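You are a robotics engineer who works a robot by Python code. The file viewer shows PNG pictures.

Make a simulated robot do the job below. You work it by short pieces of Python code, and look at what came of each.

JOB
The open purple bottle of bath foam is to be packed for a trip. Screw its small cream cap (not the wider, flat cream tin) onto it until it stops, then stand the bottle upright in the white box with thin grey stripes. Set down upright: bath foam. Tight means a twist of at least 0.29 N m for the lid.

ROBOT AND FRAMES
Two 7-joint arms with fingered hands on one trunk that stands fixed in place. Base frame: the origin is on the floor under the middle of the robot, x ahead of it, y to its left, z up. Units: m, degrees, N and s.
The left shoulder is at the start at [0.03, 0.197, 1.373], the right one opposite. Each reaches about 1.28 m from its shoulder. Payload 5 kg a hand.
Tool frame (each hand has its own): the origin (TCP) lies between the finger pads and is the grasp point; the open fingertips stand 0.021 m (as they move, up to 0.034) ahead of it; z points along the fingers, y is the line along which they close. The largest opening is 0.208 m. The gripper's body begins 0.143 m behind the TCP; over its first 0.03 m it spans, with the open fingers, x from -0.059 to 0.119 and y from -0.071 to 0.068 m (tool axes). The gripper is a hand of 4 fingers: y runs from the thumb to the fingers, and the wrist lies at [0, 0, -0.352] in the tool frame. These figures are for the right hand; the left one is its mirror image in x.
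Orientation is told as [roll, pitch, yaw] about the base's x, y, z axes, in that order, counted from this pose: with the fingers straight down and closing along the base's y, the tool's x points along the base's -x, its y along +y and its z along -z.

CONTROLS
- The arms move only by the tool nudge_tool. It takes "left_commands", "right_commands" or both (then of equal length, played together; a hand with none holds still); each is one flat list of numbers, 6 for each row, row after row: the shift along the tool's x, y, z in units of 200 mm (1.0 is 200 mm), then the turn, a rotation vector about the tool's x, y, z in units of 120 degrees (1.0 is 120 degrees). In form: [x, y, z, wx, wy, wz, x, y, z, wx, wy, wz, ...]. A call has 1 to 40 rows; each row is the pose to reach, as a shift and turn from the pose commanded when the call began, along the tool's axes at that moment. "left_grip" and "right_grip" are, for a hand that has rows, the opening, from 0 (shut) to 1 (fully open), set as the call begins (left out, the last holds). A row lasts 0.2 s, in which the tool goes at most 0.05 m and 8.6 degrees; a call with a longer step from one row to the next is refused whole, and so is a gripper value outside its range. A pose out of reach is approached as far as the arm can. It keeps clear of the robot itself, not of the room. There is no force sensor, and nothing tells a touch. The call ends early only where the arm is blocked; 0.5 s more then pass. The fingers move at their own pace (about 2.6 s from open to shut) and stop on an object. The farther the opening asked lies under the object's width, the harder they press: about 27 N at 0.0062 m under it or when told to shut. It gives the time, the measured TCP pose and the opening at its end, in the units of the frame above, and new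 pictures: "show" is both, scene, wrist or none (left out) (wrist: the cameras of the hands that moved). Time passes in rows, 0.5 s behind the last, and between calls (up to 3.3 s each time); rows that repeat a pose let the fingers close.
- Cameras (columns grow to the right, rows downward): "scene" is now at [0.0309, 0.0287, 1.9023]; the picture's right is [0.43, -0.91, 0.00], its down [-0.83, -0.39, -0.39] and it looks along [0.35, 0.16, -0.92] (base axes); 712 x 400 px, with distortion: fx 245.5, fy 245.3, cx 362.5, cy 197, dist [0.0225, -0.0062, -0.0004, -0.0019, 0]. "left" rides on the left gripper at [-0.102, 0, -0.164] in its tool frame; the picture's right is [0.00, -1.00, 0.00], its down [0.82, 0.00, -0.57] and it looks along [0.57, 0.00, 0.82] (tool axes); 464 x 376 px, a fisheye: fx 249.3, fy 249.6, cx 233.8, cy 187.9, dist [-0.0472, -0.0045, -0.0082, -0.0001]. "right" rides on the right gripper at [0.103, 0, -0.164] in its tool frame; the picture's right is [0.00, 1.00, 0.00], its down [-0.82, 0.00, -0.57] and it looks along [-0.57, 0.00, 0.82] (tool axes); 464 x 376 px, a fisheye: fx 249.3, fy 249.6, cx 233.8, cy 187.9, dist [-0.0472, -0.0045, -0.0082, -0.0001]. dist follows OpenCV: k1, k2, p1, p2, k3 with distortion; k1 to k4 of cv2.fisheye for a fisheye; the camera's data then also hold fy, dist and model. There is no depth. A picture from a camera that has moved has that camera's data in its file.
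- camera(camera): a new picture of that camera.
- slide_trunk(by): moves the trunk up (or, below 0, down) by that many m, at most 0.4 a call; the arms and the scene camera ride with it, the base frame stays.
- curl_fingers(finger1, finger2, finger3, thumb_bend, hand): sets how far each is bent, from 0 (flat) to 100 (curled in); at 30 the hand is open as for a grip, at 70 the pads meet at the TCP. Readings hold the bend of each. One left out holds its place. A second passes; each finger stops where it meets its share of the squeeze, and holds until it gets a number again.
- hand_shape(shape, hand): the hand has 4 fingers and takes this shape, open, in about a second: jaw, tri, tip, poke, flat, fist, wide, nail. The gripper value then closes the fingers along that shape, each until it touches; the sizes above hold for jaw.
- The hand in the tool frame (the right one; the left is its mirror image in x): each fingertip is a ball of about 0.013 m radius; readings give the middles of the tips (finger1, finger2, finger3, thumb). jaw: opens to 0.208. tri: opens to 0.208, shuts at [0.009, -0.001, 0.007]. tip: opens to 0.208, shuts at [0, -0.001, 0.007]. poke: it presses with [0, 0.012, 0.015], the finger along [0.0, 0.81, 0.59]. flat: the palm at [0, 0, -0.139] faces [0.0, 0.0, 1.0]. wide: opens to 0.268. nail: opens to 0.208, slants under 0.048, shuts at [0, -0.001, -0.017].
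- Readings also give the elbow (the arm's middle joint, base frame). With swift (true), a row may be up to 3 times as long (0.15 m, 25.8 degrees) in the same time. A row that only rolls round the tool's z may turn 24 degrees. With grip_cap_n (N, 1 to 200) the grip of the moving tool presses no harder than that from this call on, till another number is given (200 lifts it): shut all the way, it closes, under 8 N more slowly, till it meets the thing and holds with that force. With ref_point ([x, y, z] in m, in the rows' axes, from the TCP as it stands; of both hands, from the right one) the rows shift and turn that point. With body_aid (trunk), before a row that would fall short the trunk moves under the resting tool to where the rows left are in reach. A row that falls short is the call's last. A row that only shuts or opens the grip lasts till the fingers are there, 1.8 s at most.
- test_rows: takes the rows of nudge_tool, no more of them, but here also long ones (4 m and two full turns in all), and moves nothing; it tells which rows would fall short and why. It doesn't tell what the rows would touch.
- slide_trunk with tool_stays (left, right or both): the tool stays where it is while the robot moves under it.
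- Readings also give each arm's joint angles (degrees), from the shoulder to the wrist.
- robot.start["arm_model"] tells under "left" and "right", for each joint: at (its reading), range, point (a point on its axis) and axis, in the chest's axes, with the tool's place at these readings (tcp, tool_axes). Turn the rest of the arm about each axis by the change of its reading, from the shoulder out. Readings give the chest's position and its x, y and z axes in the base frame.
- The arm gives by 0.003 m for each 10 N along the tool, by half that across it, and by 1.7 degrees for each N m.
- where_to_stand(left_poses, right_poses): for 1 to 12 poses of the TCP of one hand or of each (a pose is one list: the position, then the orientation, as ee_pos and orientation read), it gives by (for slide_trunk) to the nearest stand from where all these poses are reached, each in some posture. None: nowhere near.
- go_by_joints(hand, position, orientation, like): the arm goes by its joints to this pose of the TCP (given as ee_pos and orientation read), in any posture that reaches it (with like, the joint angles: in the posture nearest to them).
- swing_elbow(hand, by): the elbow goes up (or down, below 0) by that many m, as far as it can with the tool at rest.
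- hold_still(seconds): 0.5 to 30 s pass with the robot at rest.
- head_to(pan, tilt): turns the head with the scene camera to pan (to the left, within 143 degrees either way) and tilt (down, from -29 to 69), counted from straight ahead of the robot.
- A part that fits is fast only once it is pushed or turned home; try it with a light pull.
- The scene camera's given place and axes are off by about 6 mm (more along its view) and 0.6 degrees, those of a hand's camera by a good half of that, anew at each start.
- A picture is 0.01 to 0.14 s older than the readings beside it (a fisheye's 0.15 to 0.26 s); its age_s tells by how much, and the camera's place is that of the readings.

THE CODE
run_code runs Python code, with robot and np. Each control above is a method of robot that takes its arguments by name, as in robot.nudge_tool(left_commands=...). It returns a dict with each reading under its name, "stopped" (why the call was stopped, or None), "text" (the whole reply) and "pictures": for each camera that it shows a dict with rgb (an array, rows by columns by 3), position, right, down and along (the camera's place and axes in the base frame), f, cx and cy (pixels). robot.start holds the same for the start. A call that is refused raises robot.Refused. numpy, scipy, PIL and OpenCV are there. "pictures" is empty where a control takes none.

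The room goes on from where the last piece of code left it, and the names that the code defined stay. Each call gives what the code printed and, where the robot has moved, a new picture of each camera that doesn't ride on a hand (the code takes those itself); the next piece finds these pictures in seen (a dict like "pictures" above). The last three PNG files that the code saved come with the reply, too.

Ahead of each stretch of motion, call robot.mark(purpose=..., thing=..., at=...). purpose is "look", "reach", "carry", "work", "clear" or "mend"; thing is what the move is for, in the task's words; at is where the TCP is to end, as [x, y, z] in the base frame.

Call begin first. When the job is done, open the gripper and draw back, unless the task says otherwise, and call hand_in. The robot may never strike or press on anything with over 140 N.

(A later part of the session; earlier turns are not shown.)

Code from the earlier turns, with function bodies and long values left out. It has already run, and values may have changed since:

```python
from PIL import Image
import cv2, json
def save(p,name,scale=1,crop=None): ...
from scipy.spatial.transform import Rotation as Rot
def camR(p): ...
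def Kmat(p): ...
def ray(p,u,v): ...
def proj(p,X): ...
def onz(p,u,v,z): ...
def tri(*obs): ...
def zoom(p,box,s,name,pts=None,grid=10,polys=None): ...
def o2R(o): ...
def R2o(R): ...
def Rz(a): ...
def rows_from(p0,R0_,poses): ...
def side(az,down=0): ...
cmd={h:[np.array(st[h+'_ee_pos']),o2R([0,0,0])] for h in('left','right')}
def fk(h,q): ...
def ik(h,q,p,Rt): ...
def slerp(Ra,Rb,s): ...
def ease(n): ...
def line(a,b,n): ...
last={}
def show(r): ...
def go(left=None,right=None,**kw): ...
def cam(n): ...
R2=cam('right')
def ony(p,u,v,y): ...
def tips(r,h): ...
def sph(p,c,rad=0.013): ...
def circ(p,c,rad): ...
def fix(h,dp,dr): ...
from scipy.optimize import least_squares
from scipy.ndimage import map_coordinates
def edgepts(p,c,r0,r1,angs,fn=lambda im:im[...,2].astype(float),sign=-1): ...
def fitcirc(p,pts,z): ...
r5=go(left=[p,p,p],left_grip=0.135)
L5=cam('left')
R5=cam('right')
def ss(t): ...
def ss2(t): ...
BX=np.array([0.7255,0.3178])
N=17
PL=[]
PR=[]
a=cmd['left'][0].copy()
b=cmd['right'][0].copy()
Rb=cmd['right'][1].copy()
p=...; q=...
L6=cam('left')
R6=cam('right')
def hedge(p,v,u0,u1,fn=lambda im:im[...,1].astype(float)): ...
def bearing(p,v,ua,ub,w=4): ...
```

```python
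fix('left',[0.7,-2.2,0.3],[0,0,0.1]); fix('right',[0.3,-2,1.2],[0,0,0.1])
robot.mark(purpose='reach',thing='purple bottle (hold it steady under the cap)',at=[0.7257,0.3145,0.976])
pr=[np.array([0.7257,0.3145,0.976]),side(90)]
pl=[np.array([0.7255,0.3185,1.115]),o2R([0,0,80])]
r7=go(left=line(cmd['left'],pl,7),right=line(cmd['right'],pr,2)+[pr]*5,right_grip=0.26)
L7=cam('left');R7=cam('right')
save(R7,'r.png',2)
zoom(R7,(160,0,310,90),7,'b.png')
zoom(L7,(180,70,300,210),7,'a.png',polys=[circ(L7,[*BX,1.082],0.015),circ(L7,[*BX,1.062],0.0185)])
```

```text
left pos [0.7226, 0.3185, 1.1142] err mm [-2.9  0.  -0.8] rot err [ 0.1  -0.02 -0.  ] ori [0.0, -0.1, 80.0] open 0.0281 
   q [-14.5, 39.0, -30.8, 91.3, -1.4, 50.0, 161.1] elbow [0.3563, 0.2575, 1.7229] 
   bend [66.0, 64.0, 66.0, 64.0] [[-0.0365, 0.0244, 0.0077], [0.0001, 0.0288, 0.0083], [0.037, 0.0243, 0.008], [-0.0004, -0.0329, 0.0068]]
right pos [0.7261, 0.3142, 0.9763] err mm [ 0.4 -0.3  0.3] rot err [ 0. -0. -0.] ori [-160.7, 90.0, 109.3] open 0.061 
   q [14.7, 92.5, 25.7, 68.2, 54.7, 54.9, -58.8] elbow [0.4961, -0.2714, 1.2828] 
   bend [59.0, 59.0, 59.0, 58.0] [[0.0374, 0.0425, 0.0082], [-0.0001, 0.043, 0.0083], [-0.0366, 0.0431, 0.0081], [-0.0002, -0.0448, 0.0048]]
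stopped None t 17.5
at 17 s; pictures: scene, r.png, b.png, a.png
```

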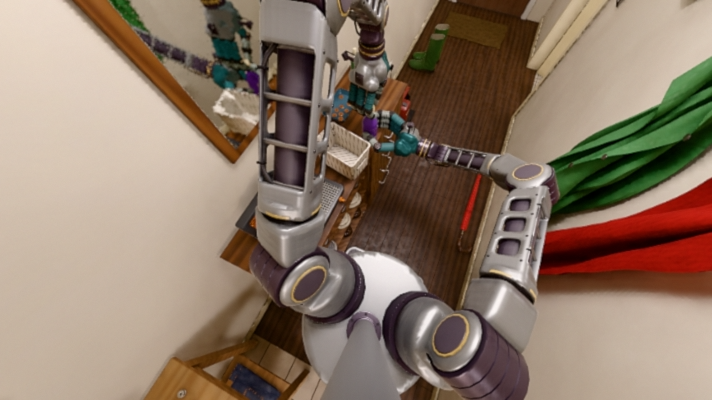

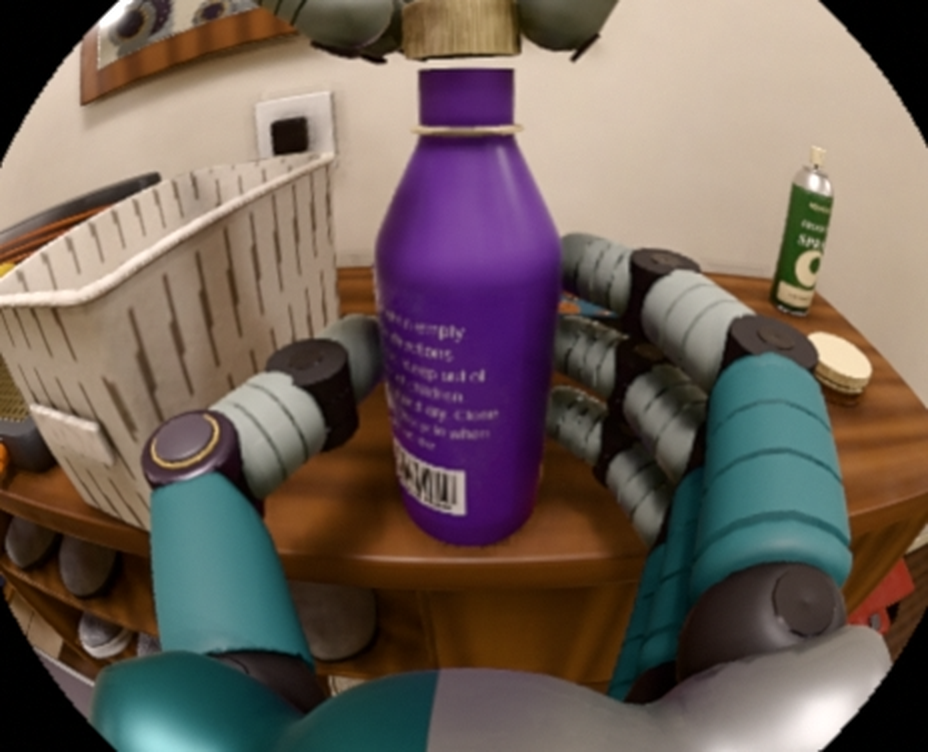

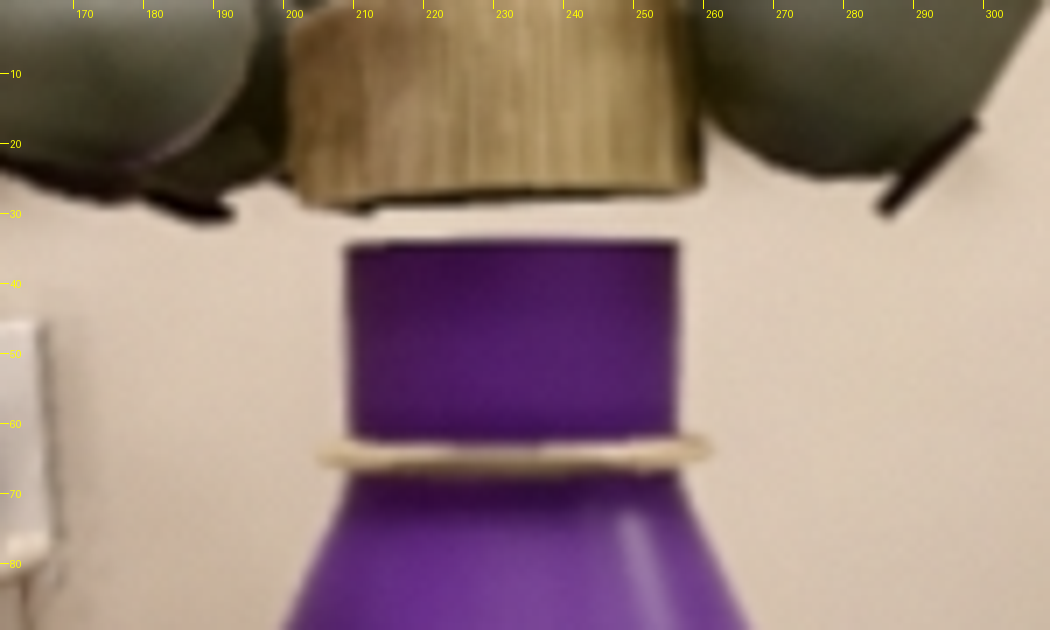

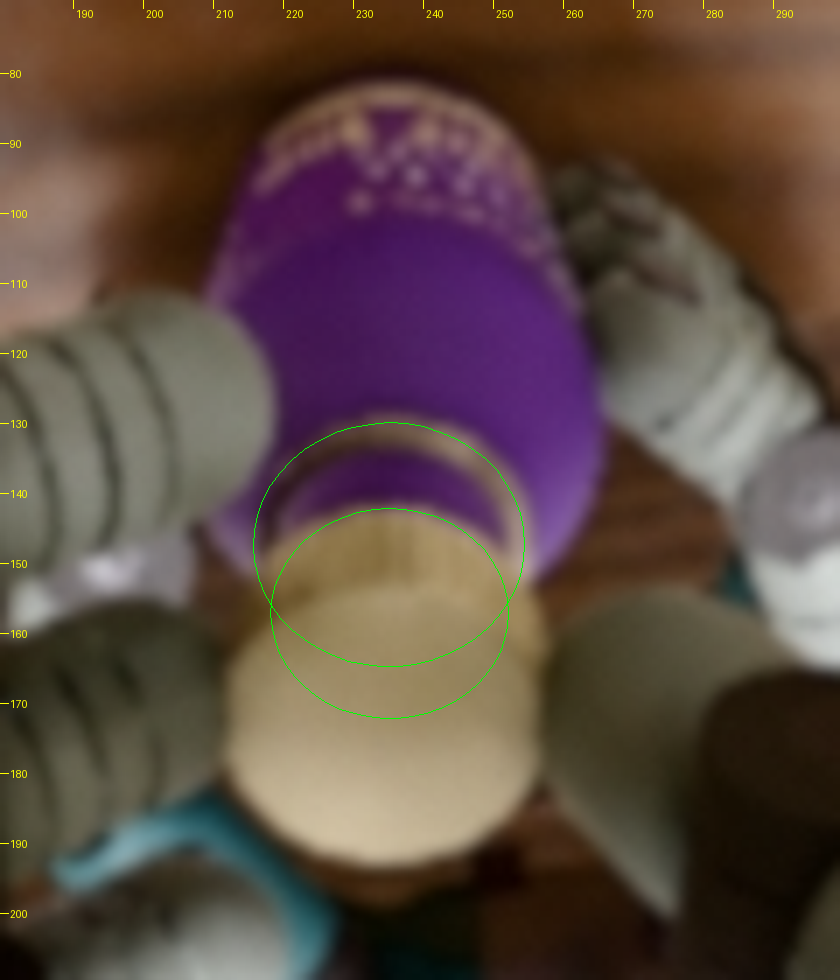

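```python
yb=0.319
for n,uv in dict(capL=(201.5,26),capR=(260.3,24),capBL=(203,29.2),capBR=(260,26.8),neckL=(209,35),neckR=(256.5,34.2),neckL2=(209.6,60),neckR2=(256.2,60),ringL=(204.8,65),ringR=(261.4,63.7)).items(): print(n,ony(R7,*uv,yb))
print('cap front bottom',ony(R7,231,26.2,yb-0.0188),'cap back bottom',ony(R7,231,28.3,yb+0.0188),'mouth front',ony(R7,232.7,33.6,yb-0.015))
im=L7['rgb'].astype(float)
for v in range(124,160): print(v,im[v,232:238].mean(0).round())
for v in range(188,198): print(v,im[v,232:238].mean(0).round())
```

```text
capL [0.705  0.319  1.0878]
capR [0.7427 0.319  1.0889]
capBL [0.7059 0.319  1.0854]
capBR [0.7425 0.319  1.0868]
neckL [0.7097 0.319  1.081 ]
neckR [0.7403 0.319  1.0814]
neckL2 [0.7098 0.319  1.0632]
neckR2 [0.7403 0.319  1.063 ]
ringL [0.7065 0.319  1.0598]
ringR [0.7438 0.319  1.0605]
cap front bottom [0.7242 0.3002 1.0858] cap back bottom [0.7237 0.3378 1.0863] mouth front [0.7251 0.304  1.0812]
124 [70. 27. 90.]
125 [69. 26. 88.]
126 [65. 24. 84.]
127 [62. 23. 76.]
128 [70. 34. 74.]
129 [89. 58. 78.]
130 [102.  76.  76.]
131 [100.  77.  64.]
132 [89. 67. 54.]
133 [76. 51. 52.]
134 [64. 34. 56.]
135 [59. 23. 62.]
136 [59. 20. 70.]
137 [62. 20. 74.]
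138 [62. 19. 74.]
139 [60. 18. 71.]
140 [61. 22. 68.]
141 [77. 42. 71.]
142 [109.  80.  84.]
143 [136. 112.  90.]
144 [145. 122.  86.]
145 [144. 121.  78.]
146 [142. 119.  74.]
147 [139. 117.  72.]
148 [138. 114.  70.]
149 [137. 114.  69.]
150 [137. 113.  68.]
151 [138. 115.  70.]
152 [142. 120.  77.]
153 [150. 129.  88.]
154 [160. 140. 101.]
155 [165. 146. 109.]
156 [166. 147. 110.]
157 [163. 145. 107.]
158 [161. 142. 104.]
159 [160. 141. 103.]
188 [201. 185. 155.]
189 [202. 186. 156.]
190 [202. 187. 156.]
191 [198. 182. 153.]
192 [176. 160. 134.]
193 [130. 112.  90.]
194 [81. 61. 39.]
195 [63. 39. 17.]
196 [67. 41. 18.]
197 [67. 42. 19.]
at 17 s; pictures: none, as the robot has not moved
```

```python
ex=np.array([np.cos(np.radians(80)),np.sin(np.radians(80)),0])
for zc in(1.088,1.091,1.094):
    cb=onz(L7,235,141.9,zc)-0.0188*ex; rg=onz(L7,235.5,128.6,zc-0.0258)-0.0186*ex
    tf=onz(L7,234,153.3,zc+0.02);tb=onz(L7,234,192.9,zc+0.02)
    print(zc,'cap bottom c',cb,'ring c',rg,'diff',(rg-cb)[:2]*1000,'top c',(tf+tb)/2,'top d',np.linalg.norm(tf-tb))
e=edgepts(L7,(234,173),15,27,np.r_[np.arange(40,141,8)])
print(fitcirc(L7,e,1.111))
print(cmd['left'][0])
```

```text
1.088 cap bottom c [0.725 0.317 1.088] ring c [0.7259 0.319  1.0622] diff [0.898  2.0247] top c [0.7243 0.3169 1.108 ] top d 0.036958153107840896
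1.091 cap bottom c [0.7252 0.3184 1.091 ] ring c [0.7261 0.3202 1.0652] diff [0.8601 1.8394] top c [0.7246 0.3188 1.111 ] top d 0.0363020912183526
1.094 cap bottom c [0.7254 0.3197 1.094 ] ring c [0.7263 0.3213 1.0682] diff [0.8223 1.6542] top c [0.7249 0.3206 1.114 ] top d 0.035646029328864307
(array([0.7251, 0.318 , 0.0178]), np.float64(0.00010985978307405045))
[0.7255 0.3185 1.115 ]
at 17 s; pictures: none, as the robot has not moved
```

```python
CT=np.array([0,-0.0007,0.0225])
c0=cmd['left'][0]+cmd['left'][1]@CT; print(c0)
RT=Rot.from_euler('y',1.3,degrees=True).as_matrix()@o2R([0,0,80])
def cp(c,spin):
    R=Rz(-spin)@RT; return (np.array(c)-R@CT,R)
C=c0+[0.001,0.0018,0]
robot.mark(purpose='carry',thing='small cream cap onto the bottle neck',at=[float(x) for x in cp(C-[0,0,0.018],0)[0]])
r8=go(left=[cp(C-[0,0,d],0) for d in(0.001,0.003,0.007,0.011,0.014)])
L8=cam('left');R8=cam('right')
def look(Lp,Rp):
    zoom(Rp,(160,0,310,100),7,'b.png'); zoom(Lp,(180,90,300,210),7,'a.png')
look(L8,R8)
```

```text
[0.7262 0.3184 1.0925]
left pos [0.7273, 0.3206, 1.0986] err mm [ 0.3  0.3 -2.4] rot err [0.03 0.02 0.1 ] ori [1.3, 0.2, 80.1] open 0.0289 
   q [-13.4, 41.0, -30.5, 89.7, -0.7, 50.8, 160.5] elbow [0.3668, 0.256, 1.7109] 
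   bend [66.0, 63.0, 66.0, 64.0] [[-0.0372, 0.0228, 0.0065], [-0.0004, 0.029, 0.0104], [0.0369, 0.0233, 0.0079], [-0.0003, -0.0316, 0.0059]]
stopped None t 19.0
at 19 s; pictures: scene, b.png, a.png
```

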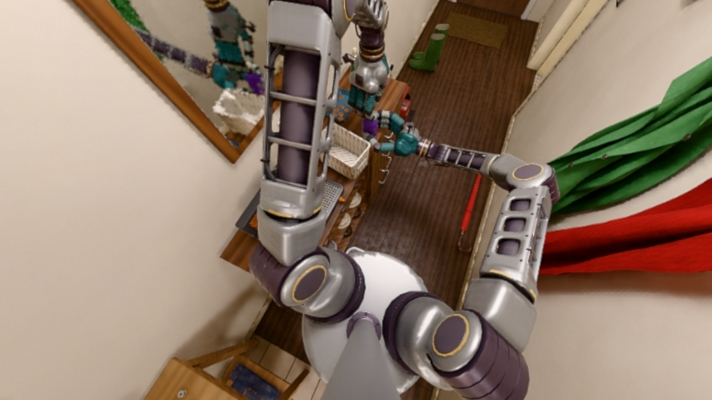

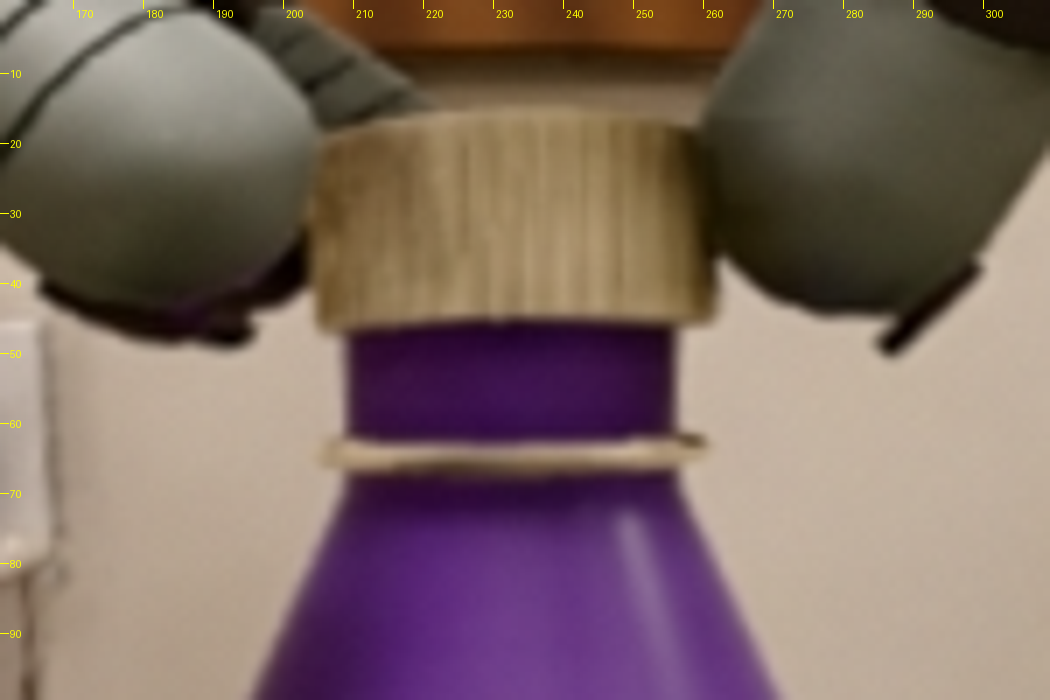

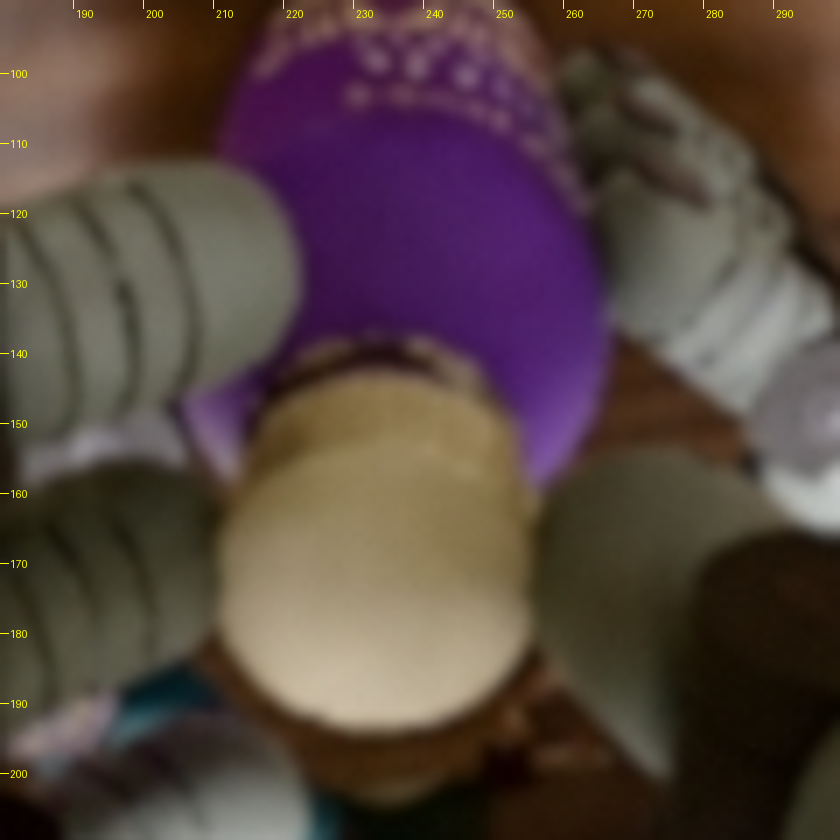

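```python
def vedge(p,u,v0,v1,sign,ch=1,w=3):
    g=cv2.GaussianBlur(p['rgb'][...,ch].astype(float),(0,0),0.5); vs=np.arange(v0,v1,0.05)
    pr=np.mean([map_coordinates(g,[vs,0*vs+u+k],order=3) for k in range(-w,w+1)],0); return vs[np.argmax(sign*np.gradient(pr))]
def gap(p,v0=35,v1=60):
    vb=vedge(p,233,v0,v1,-1); vr=vedge(p,233,62,72,-1)
    zb=ony(p,233,vb,yb-0.0188)[2]; zr=ony(p,233,vr,yb-0.0186)[2]
    return round(vb,2),round(vr,2),round(zb,4),round(zr,4),round((zb-zr)*1000,1)
print(gap(R7,22,30),gap(R8))
for n,uv in dict(capBL=(205,46.5),capBR=(261.7,45.3),top=(233,15)).items(): print(n,ony(R8,*uv,yb if n!='top' else yb-0.018))
print(R7['position'],R8['position'])
print(last['text'])
```

```text
(np.float64(26.25), np.float64(65.9), np.float64(1.0858), np.float64(1.0607), np.float64(25.0)) (np.float64(44.9), np.float64(65.65), np.float64(1.074), np.float64(1.0609), np.float64(13.0))
capBL [0.707 0.319 1.073]
capBR [0.7437 0.319  1.0736]
top [0.7254 0.301  1.0932]
[0.726  0.1515 1.0774] [0.726  0.1517 1.0775]
time_s: 19.0
left_ee_pos: [0.7273, 0.3206, 1.0986]
left_orientation: [1.3, 0.2, 80.1]
left_opening: 0.0289
left_shape: jaw
left_bend: [66.0, 63.0, 66.0, 64.0]
left_fingertips: [[-0.0372, 0.0228, 0.0065], [-0.0004, 0.029, 0.0104], [0.0369, 0.0233, 0.0079], [-0.0003, -0.0316, 0.0059]]
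left_joint angles: [-13.4, 41.0, -30.5, 89.7, -0.7, 50.8, 160.5]
left_elbow: [0.3668, 0.256, 1.7109]
right_ee_pos: [0.726, 0.3144, 0.9764]
right_orientation: [-132.3, 89.8, 138.0]
right_opening: 0.0608
right_shape: jaw
right_bend: [59.0, 59.0, 59.0, 58.0]
right_fingertips: [[0.0374, 0.0425, 0.0082], [-0.0001, 0.043, 0.0083], [-0.0366, 0.0431, 0.0081], [-0.0002, -0.0448, 0.0048]]
right_joint angles: [14.7, 92.5, 25.7, 68.2, 54.8, 54.8, -58.7]
right_elbow: [0.4961, -0.2714, 1.2828]
left joints allow a turn about the tool's z of: [360.0, -50.0]
trunk travel left (down, up): [-0.225, 0.265]
chest position: [0.0068, 0.0012, 1.3713]
chest axes: [[1.0, 0.0, -0.0048], [0.0, 1.0, -0.0009], [0.0048, 0.0009, 1.0]]
head pan, tilt: [25.2, 67.0]
at 19 s; pictures: none, as the robot has not moved
```

```python
state=dict(spin=0.,z=C[2]-0.014)
def screw(dspin,dz,step=8.2,**kw):
    n=int(np.ceil(abs(dspin)/step)); ps=[]
    for i in range(1,n+1): ps.append(cp([C[0],C[1],state['z']-dz*i/n],state['spin']+dspin*i/n))
    r=go(left=ps,**kw); state['spin']+=dspin; state['z']-=dz
    print('right',r['right_ee_pos'],np.round(Rot.from_matrix(o2R(r['right_orientation'])@cmd['right'][1].T).as_rotvec(degrees=True),2),r['right_opening'],r['right_fingertips'])
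    print([l for l in r['text'].split('\n') if 'allow' in l],state)
    return r
robot.mark(purpose='work',thing='screw the small cream cap onto the bottle',at=[0.727,0.320,1.092])
r9=screw(41,0.001)
L9=cam('left');R9=cam('right'); look(L9,R9); print(gap(R9)); save(R9,'r.png',2)
```

```text
left pos [0.7265, 0.3203, 1.0994] err mm [-0.6 -0.1 -0.6] rot err [ 0.3  -0.18  0.1 ] ori [1.4, -0.1, 39.1] open 0.0286 
   q [-8.5, 39.0, -21.9, 90.6, -9.7, 50.1, 126.7] elbow [0.3627, 0.2855, 1.7125] 
   bend [66.0, 64.0, 66.0, 64.0] [[-0.0367, 0.0234, 0.008], [-0.0002, 0.029, 0.0088], [0.0376, 0.0246, 0.0083], [-0.0002, -0.0339, 0.0058]]
stopped None t 20.5
right [0.7263, 0.3144, 0.9764] [0.09 0.18 0.2 ] 0.0608 [[0.0374, 0.0425, 0.0082], [0.0002, 0.0428, 0.0083], [-0.0371, 0.0412, 0.0082], [-0.0002, -0.0448, 0.0048]]
["left joints allow a turn about the tool's z of: [330.0, -90.0]"] {'spin': 41.0, 'z': np.float64(1.0775000000000001)}
(np.float64(47.85), np.float64(65.55), np.float64(1.0722), np.float64(1.0611), np.float64(11.1))
at 20 s; pictures: scene, b.png, a.png, r.png
```

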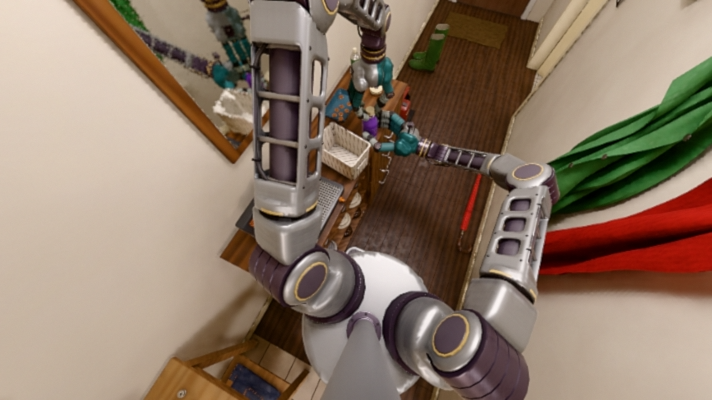

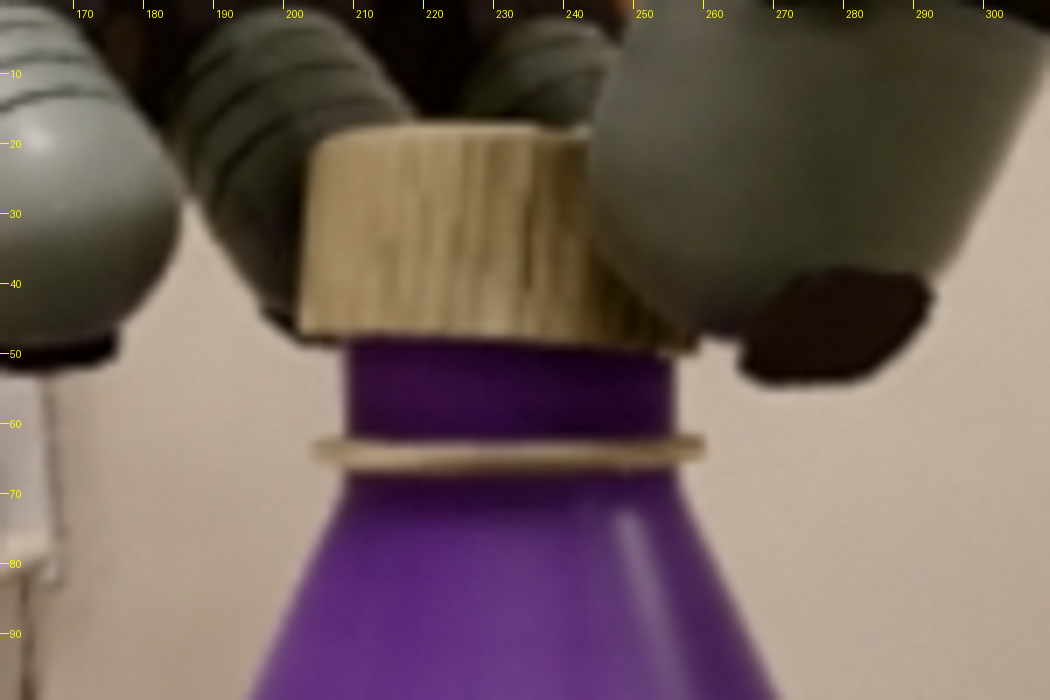

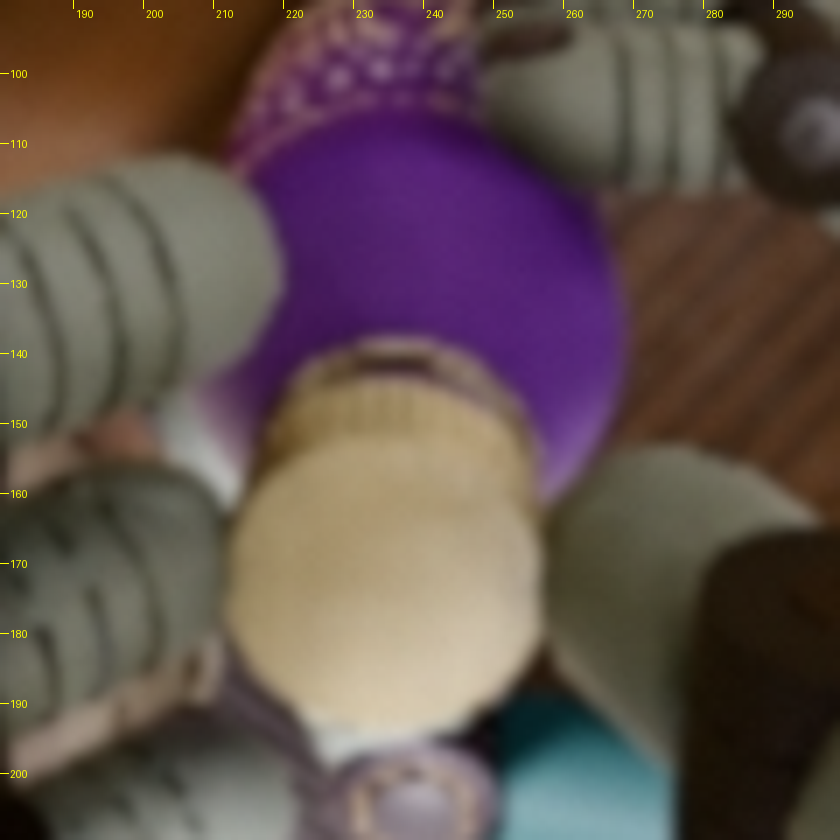

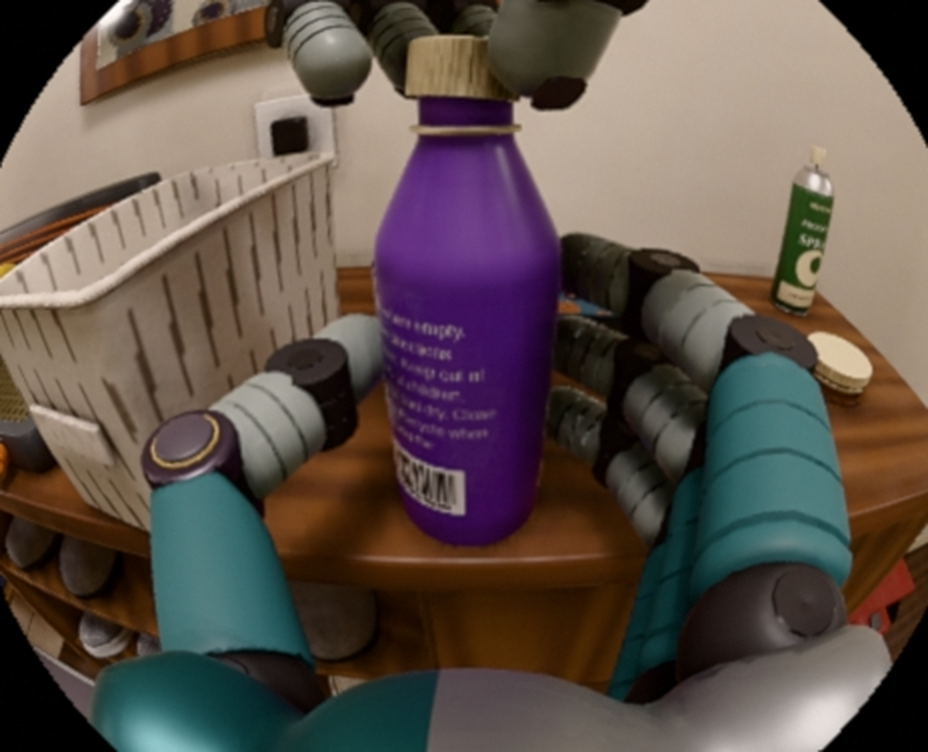

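```python
def circ3(p,c,rad,n=(0,0,1)):
    n=np.array(n,float);n/=np.linalg.norm(n);a=np.cross([0,1,0],n);a/=np.linalg.norm(a);b=np.cross(n,a)
    t=np.linspace(0,2*np.pi,60); return proj(p,np.array(c)+rad*(np.outer(np.cos(t),a)+np.outer(np.sin(t),b)))
zoom(R9,(190,5,275,80),12,'b.png',polys=[circ3(R9,[0.7250,0.319,z],0.0186) for z in(1.0595,1.0615)]+[circ3(R9,[0.7250,0.319,1.0812],0.0153)])
ims=[]
for p in (L7,L8,L9):
    zoom(p,(200,115,275,205),8,'t.png'); ims.append(Image.open('t.png').copy())
W=Image.new('RGB',(sum(i.width for i in ims),ims[0].height))
x=0
for i in ims: W.paste(i,(x,0)); x+=i.width
W.save('a.png')
import os; os.remove('t.png')
```

```text
at 20 s; pictures: b.png, a.png
```

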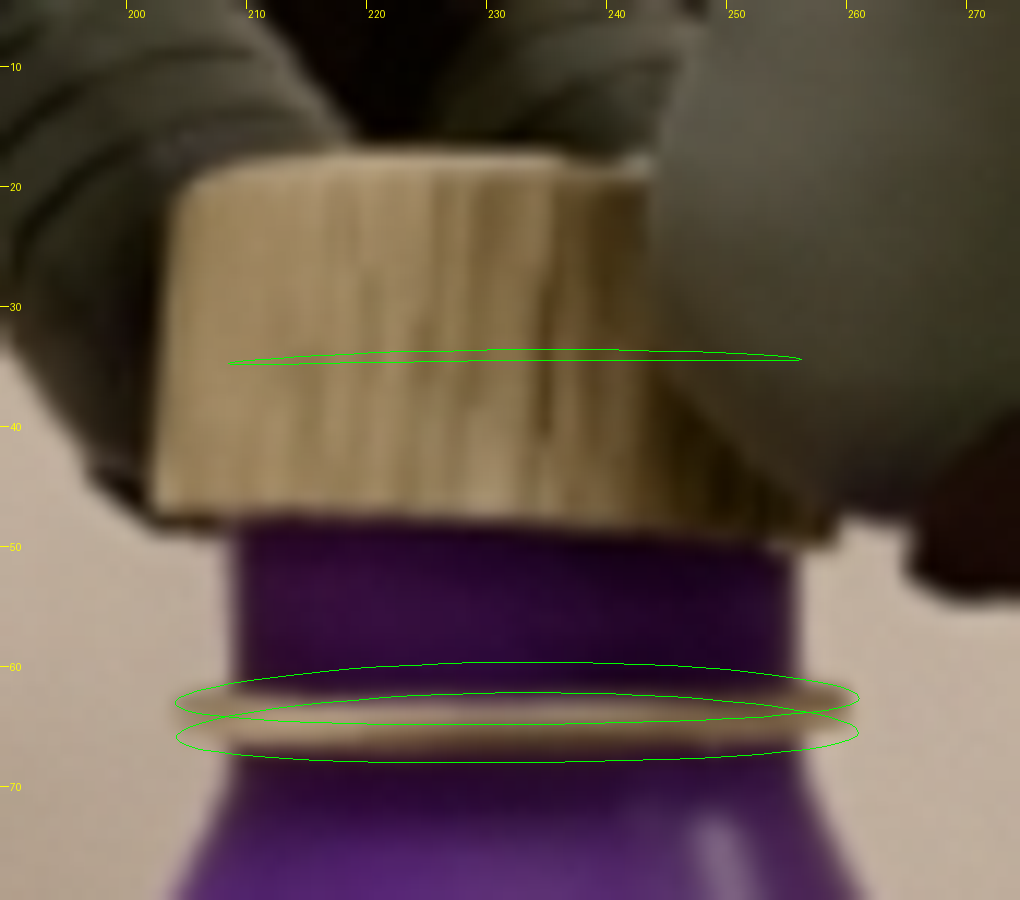

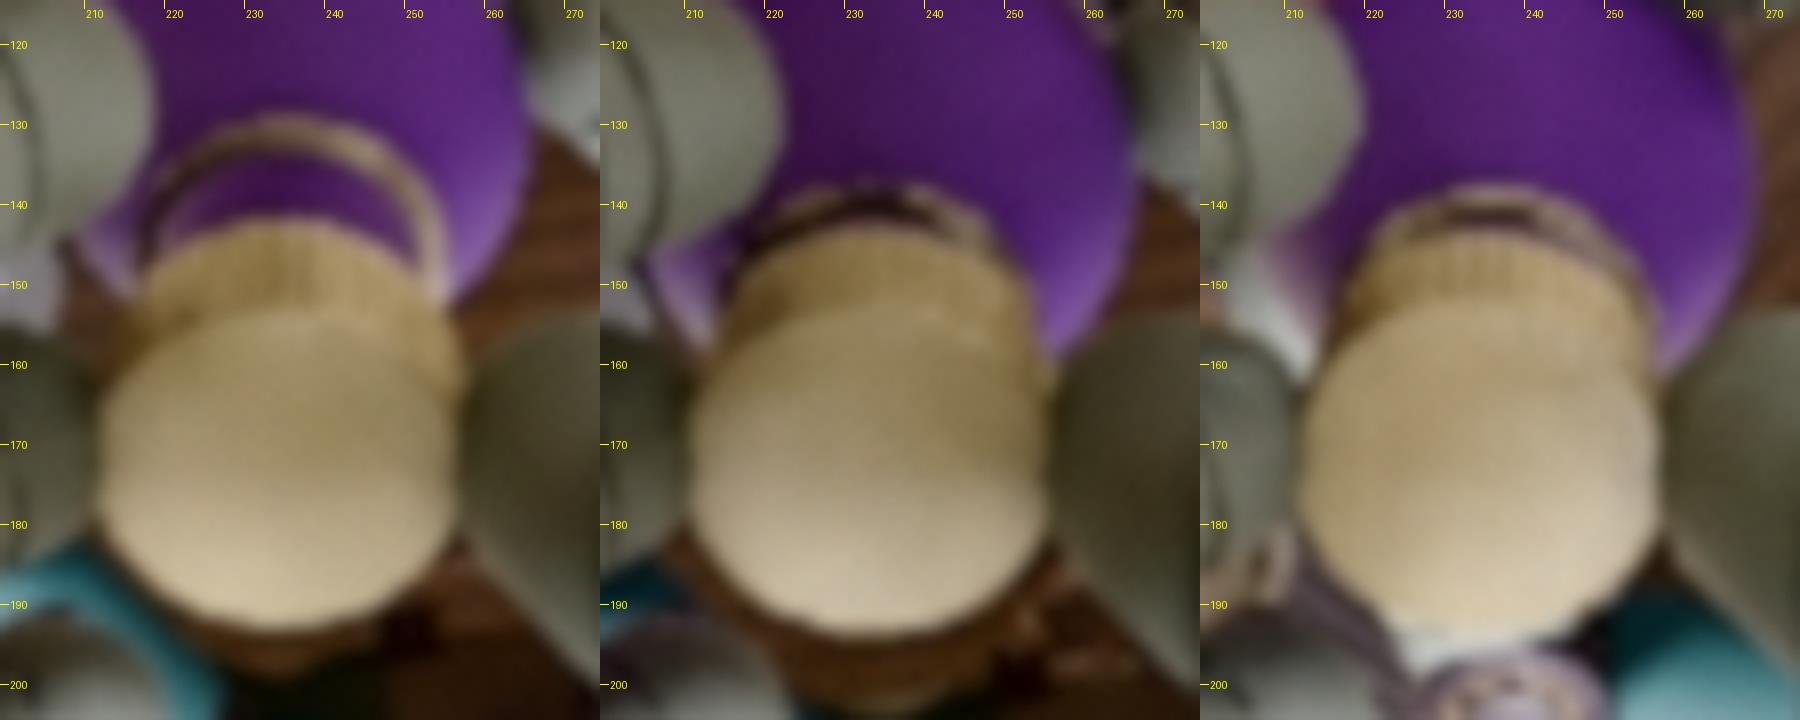

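```python
def totool(r,X,h='left'): return (X-np.array(r[h+'_ee_pos']))@o2R(r[h+'_orientation'])
def nomcam(p):
    q=dict(p); q['position']=np.array([-0.102,0,-0.164]); a=np.radians(34.9)
    q['right']=np.array([0,-1.,0]); q['down']=np.array([np.cos(a),0,-np.sin(a)]); q['along']=np.array([np.sin(a),0,np.cos(a)]); return q
for p,r in((L7,r7),(L8,r8),(L9,r9)):
    print(totool(r,p['position']),o2R(r['left_orientation']).T@p['along'])
for nm,p,h,tf,tb,uc in(('7',L7,1.1053-1.0605,153.3,192.9,234),('8',L8,0.0327,153,193.7,233),('9',L9,0.0303,151.5,194.5,234.6)):
    q=nomcam(p)
    ring=edgepts(p,(235,156 if nm!='7' else 147),15,22,np.arange(-150,-29,8),fn=lambda im:im[...,1].astype(float))
    for zt in(0.001,0.004):
        top=(onz(q,uc,tf,zt)+onz(q,uc,tb,zt))/2
        X=np.array([onz(q,u,v,zt+h) for u,v in ring])[:,:2]
        s=least_squares(lambda x:np.linalg.norm(X-x,axis=1)-0.0188,[0,0],loss='soft_l1',f_scale=3e-4)
        print(nm,zt,'top',top[:2]*1000,'ring',s.x*1000,'res',np.std(s.fun)*1000)
```

```text
[-0.1029 -0.0014 -0.1626] [ 0.5714 -0.002   0.8206]
[-0.1029  0.0007 -0.1637] [ 0.572  -0.0022  0.8202]
[-0.1027  0.001  -0.1625] [ 0.5726 -0.0043  0.8198]
7 0.001 top [-0.0093 -0.1559] ring [-1.3698 -1.6843] res 0.9160678518562084
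7 0.004 top [ 1.8451 -0.1588] ring [-0.2377 -1.7318] res 0.9025738688145656
8 0.001 top [0.2711 0.6243] ring [ 4.7276 -3.2123] res 1.555984972738834
8 0.004 top [2.1305 0.6357] ring [ 6.0495 -3.2068] res 1.5643871186554208
9 0.001 top [ 0.0553 -0.6241] ring [ 1.1251 -1.9574] res 0.5715237545879682
9 0.004 top [ 1.9109 -0.6355] ring [ 2.3864 -1.997 ] res 0.542381076179954
at 20 s; pictures: none, as the robot has not moved
```

```python
C=C+[0,-0.0013,0]
ps=[cp([C[0],C[1],state['z']-dz],state['spin']+ds) for dz,ds in((0,1),(0.001,3),(0.002,5),(0.003,7))]
r10=go(left=ps); state['z']-=0.003; state['spin']+=7
L10=cam('left');R10=cam('right'); look(L10,R10); print(gap(R10))
```

```text
left pos [0.7269, 0.3196, 1.0966] err mm [-0.3  0.5 -0.4] rot err [0.2 0.1 0.4] ori [1.5, 0.2, 32.4] open 0.0286 
   q [-7.4, 39.1, -20.4, 90.4, -10.9, 50.2, 120.9] elbow [0.3605, 0.2917, 1.7045] 
   bend [66.0, 64.0, 65.0, 64.0] [[-0.0367, 0.0256, 0.008], [-0.0002, 0.029, 0.0088], [0.037, 0.0256, 0.0083], [-0.0002, -0.0339, 0.0058]]
stopped None t 21.8
(np.float64(54.5), np.float64(67.55), np.float64(1.0687), np.float64(1.0605), np.float64(8.2))
at 22 s; pictures: scene, b.png, a.png
```

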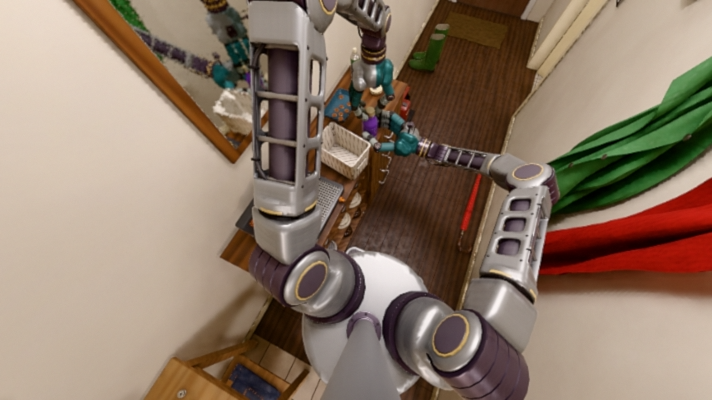

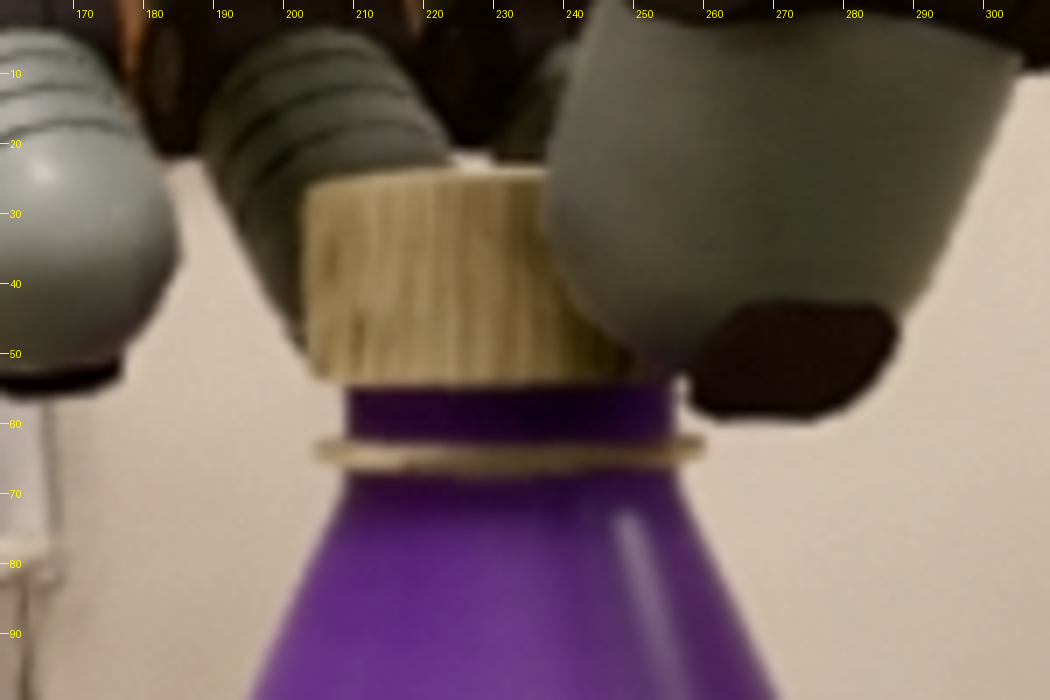

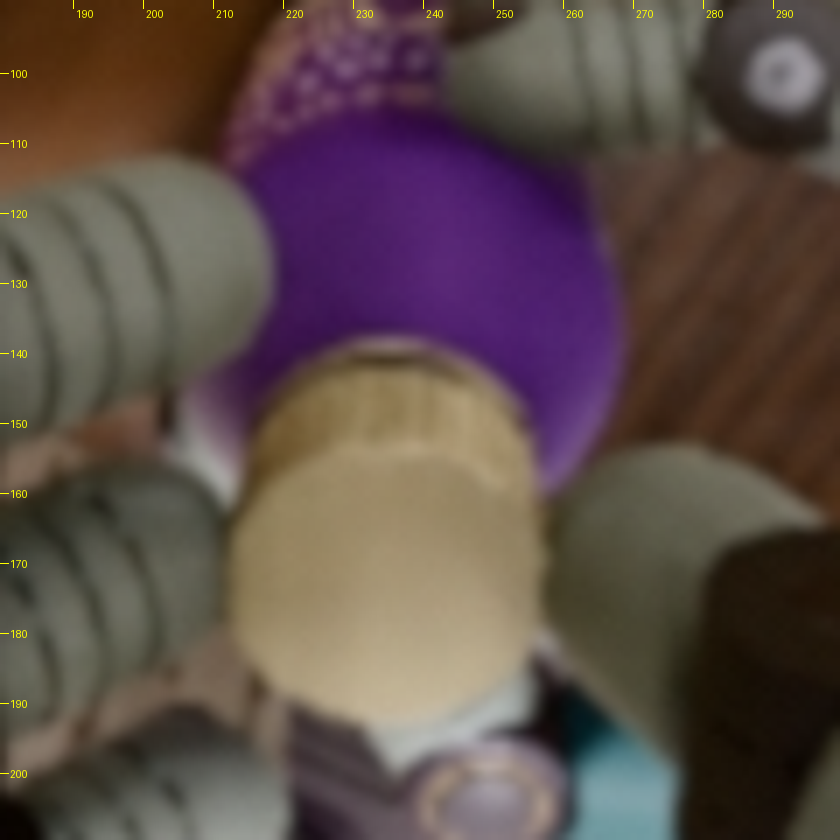

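```python
def screw2(dspin,dzs,step=8.3,**kw):
    n=int(np.ceil(abs(dspin)/step)); ps=[]
    for i in range(1,n+1):
        s=dspin*i/n; ps.append(cp([C[0],C[1],state['z']-np.interp(abs(s),*dzs)],state['spin']+s))
    r=go(left=ps,**kw); state['spin']+=dspin; state['z']-=np.interp(abs(dspin),*dzs)
    print('right',r['right_ee_pos'],np.round(Rot.from_matrix(o2R(r['right_orientation'])@cmd['right'][1].T).as_rotvec(degrees=True),2),r['right_opening'],r['right_fingertips'])
    print([l for l in r['text'].split('\n') if 'allow' in l],state)
    return r
r11=screw2(132,([0,16,132],[0,0.0018,0.0028]))
L11=cam('left');R11=cam('right'); look(L11,R11); print(gap(R11,45,61)); save(R11,'r.png',2)
```

```text
left pos [0.7267, 0.3199, 1.0929] err mm [-0.7  1.1 -1.3] rot err [ 0.13 -0.25 -0.1 ] ori [1.5, 0.4, -100.1] open 0.0295 
   q [14.4, 36.5, 10.1, 93.3, -33.9, 51.5, 4.9] elbow [0.3412, 0.3888, 1.6852] 
   bend [66.0, 64.0, 66.0, 64.0] [[-0.0364, 0.0225, 0.0078], [-0.0002, 0.029, 0.0088], [0.037, 0.0225, 0.0068], [0.0004, -0.0321, 0.0061]]
stopped None t 25.4
right [0.7263, 0.3147, 0.9759] [ 0.03  0.2  -0.1 ] 0.0608 [[0.0374, 0.0425, 0.0082], [0.0002, 0.0428, 0.0083], [-0.0371, 0.0412, 0.0082], [-0.0002, -0.0448, 0.0048]]
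["left joints allow a turn about the tool's z of: [190.0, -230.0]"] {'spin': 180.0, 'z': np.float64(1.0717000000000003)}
(np.float64(56.45), np.float64(65.95), np.float64(1.0674), np.float64(1.0615), np.float64(6.0))
at 25 s; pictures: scene, b.png, a.png, r.png
```

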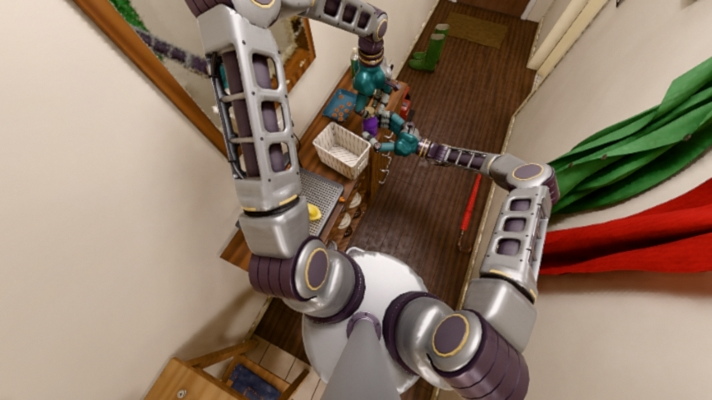

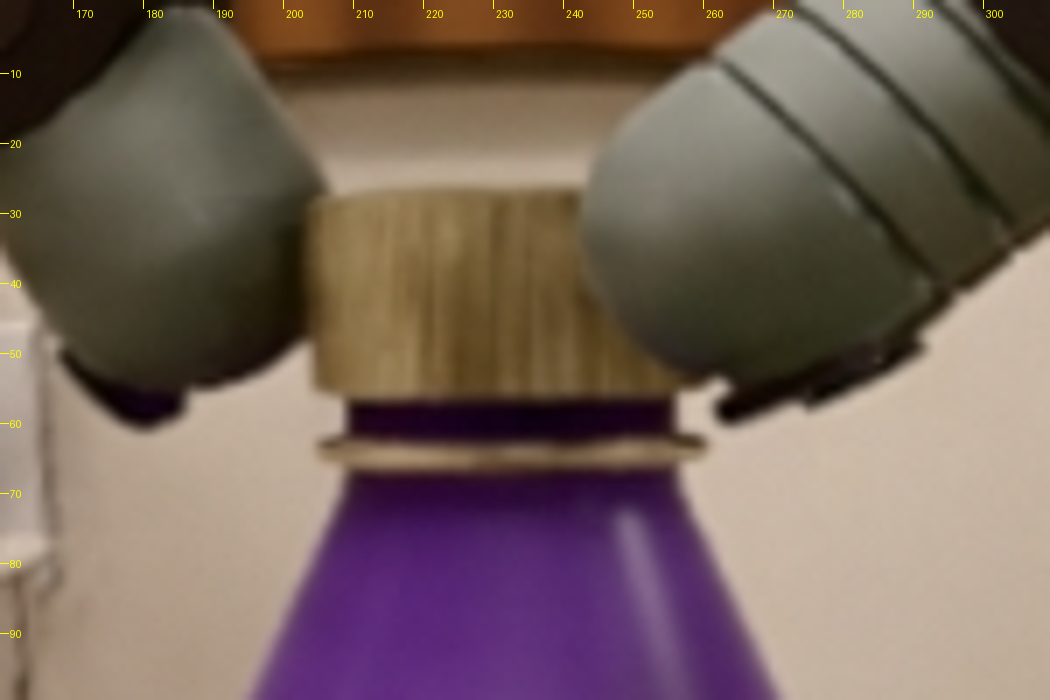

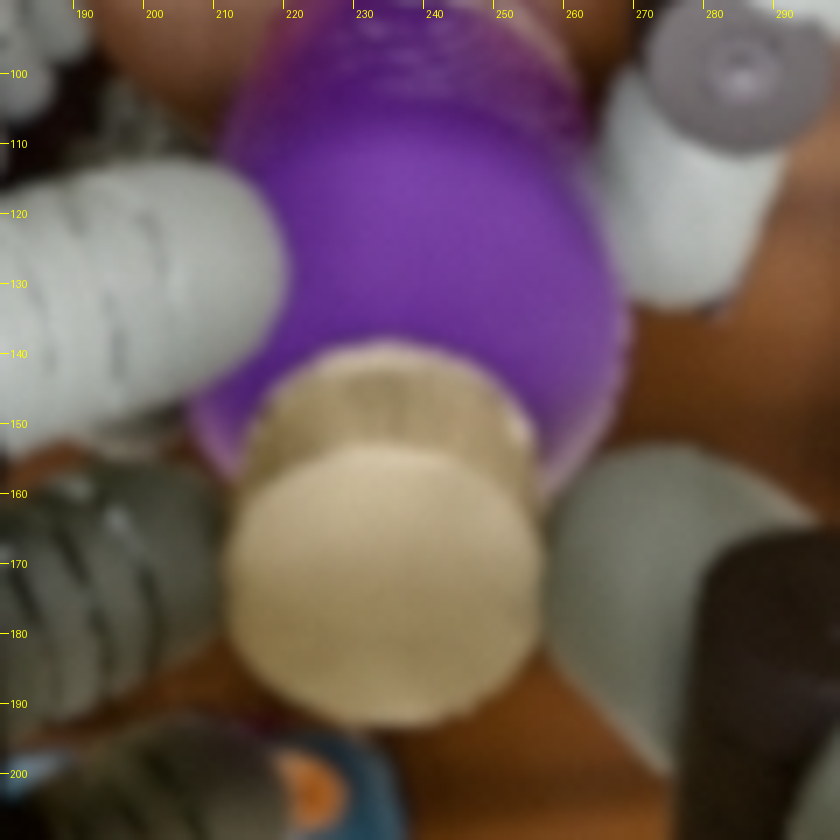

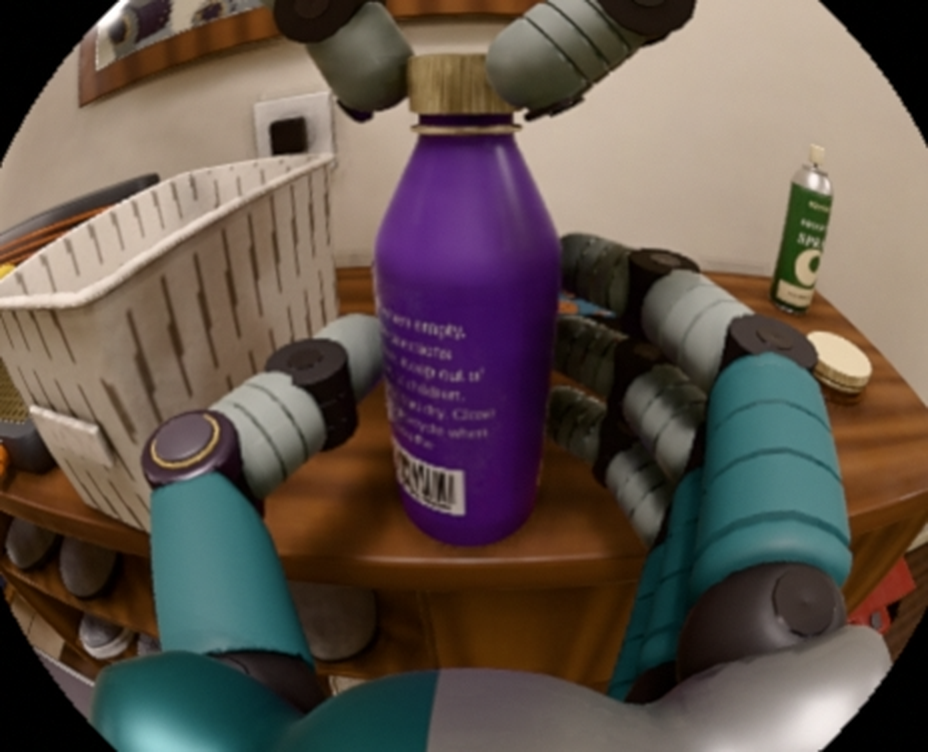

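```python
def shift(pa,pb,box):
    a=cv2.cvtColor(pa['rgb'],cv2.COLOR_RGB2GRAY).astype(np.float32);b=cv2.cvtColor(pb['rgb'],cv2.COLOR_RGB2GRAY).astype(np.float32)
    x0,y0,x1,y1=box; w=np.float32([[1,0,x0],[0,1,y0]])
    try: cc,w=cv2.findTransformECC(a[y0:y1,x0:x1],b,w,cv2.MOTION_TRANSLATION,(3,100,1e-5),None,3)
    except Exception as e: return None
    return round(float(w[0,2]-x0),2),round(float(w[1,2]-y0),2),round(cc,2)
def gauge(p): return dict(socket=shift(R7,p,(120,48,172,80)),spray=shift(R7,p,(380,70,425,150)),barcode=shift(R7,p,(198,222,238,262)))
for p in (R8,R9,R10,R11): print(gauge(p))
r12=screw2(99,([0,99],[0,0.0008]))
L12=cam('left');R12=cam('right'); look(L12,R12); print(gap(R12,45,62),gauge(R12)); save(R12,'r.png',2)
```

```text
{'socket': (0.1, -0.15, 1.0), 'spray': (0.18, -0.12, 1.0), 'barcode': (-0.01, 0.17, 0.95)}
{'socket': (-0.37, 0.59, 0.87), 'spray': (0.28, -0.17, 1.0), 'barcode': (-0.29, -0.01, 0.92)}
{'socket': (-0.8, 0.39, 0.84), 'spray': (-0.09, -0.35, 1.0), 'barcode': (-0.56, -0.16, 0.92)}
{'socket': (-0.9, 0.01, 0.98), 'spray': (-0.22, -0.65, 1.0), 'barcode': (-0.79, -0.33, 0.93)}
left pos [0.7263, 0.3186, 1.0925] err mm [-0.7 -0.1 -0.9] rot err [-0.1   0.06  0.1 ] ori [1.4, 0.2, 161.1] open 0.0291 
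   q [28.8, 40.7, 30.9, 91.1, -45.6, 60.1, -87.1] elbow [0.3384, 0.4478, 1.6411] 
   bend [66.0, 64.0, 66.0, 64.0] [[-0.0364, 0.0225, 0.0078], [-0.0002, 0.029, 0.0088], [0.037, 0.0225, 0.0068], [0.0004, -0.0321, 0.0061]]
stopped None t 28.2
right [0.7261, 0.3145, 0.9758] [ 0.17  0.11 -0.  ] 0.0608 [[0.0371, 0.042, 0.0081], [0.0002, 0.0428, 0.0083], [-0.0371, 0.0412, 0.0082], [-0.0002, -0.0448, 0.0048]]
["left joints allow a turn about the tool's z of: [90.0, -330.0]"] {'spin': 279.0, 'z': np.float64(1.0709000000000004)}
(np.float64(58.45), np.float64(67.55), np.float64(1.066), np.float64(1.0603), np.float64(5.7)) {'socket': (-0.95, 0.09, 0.65), 'spray': (-0.25, -0.35, 1.0), 'barcode': (-0.86, -0.32, 0.93)}
at 28 s; pictures: scene, b.png, a.png, r.png
```

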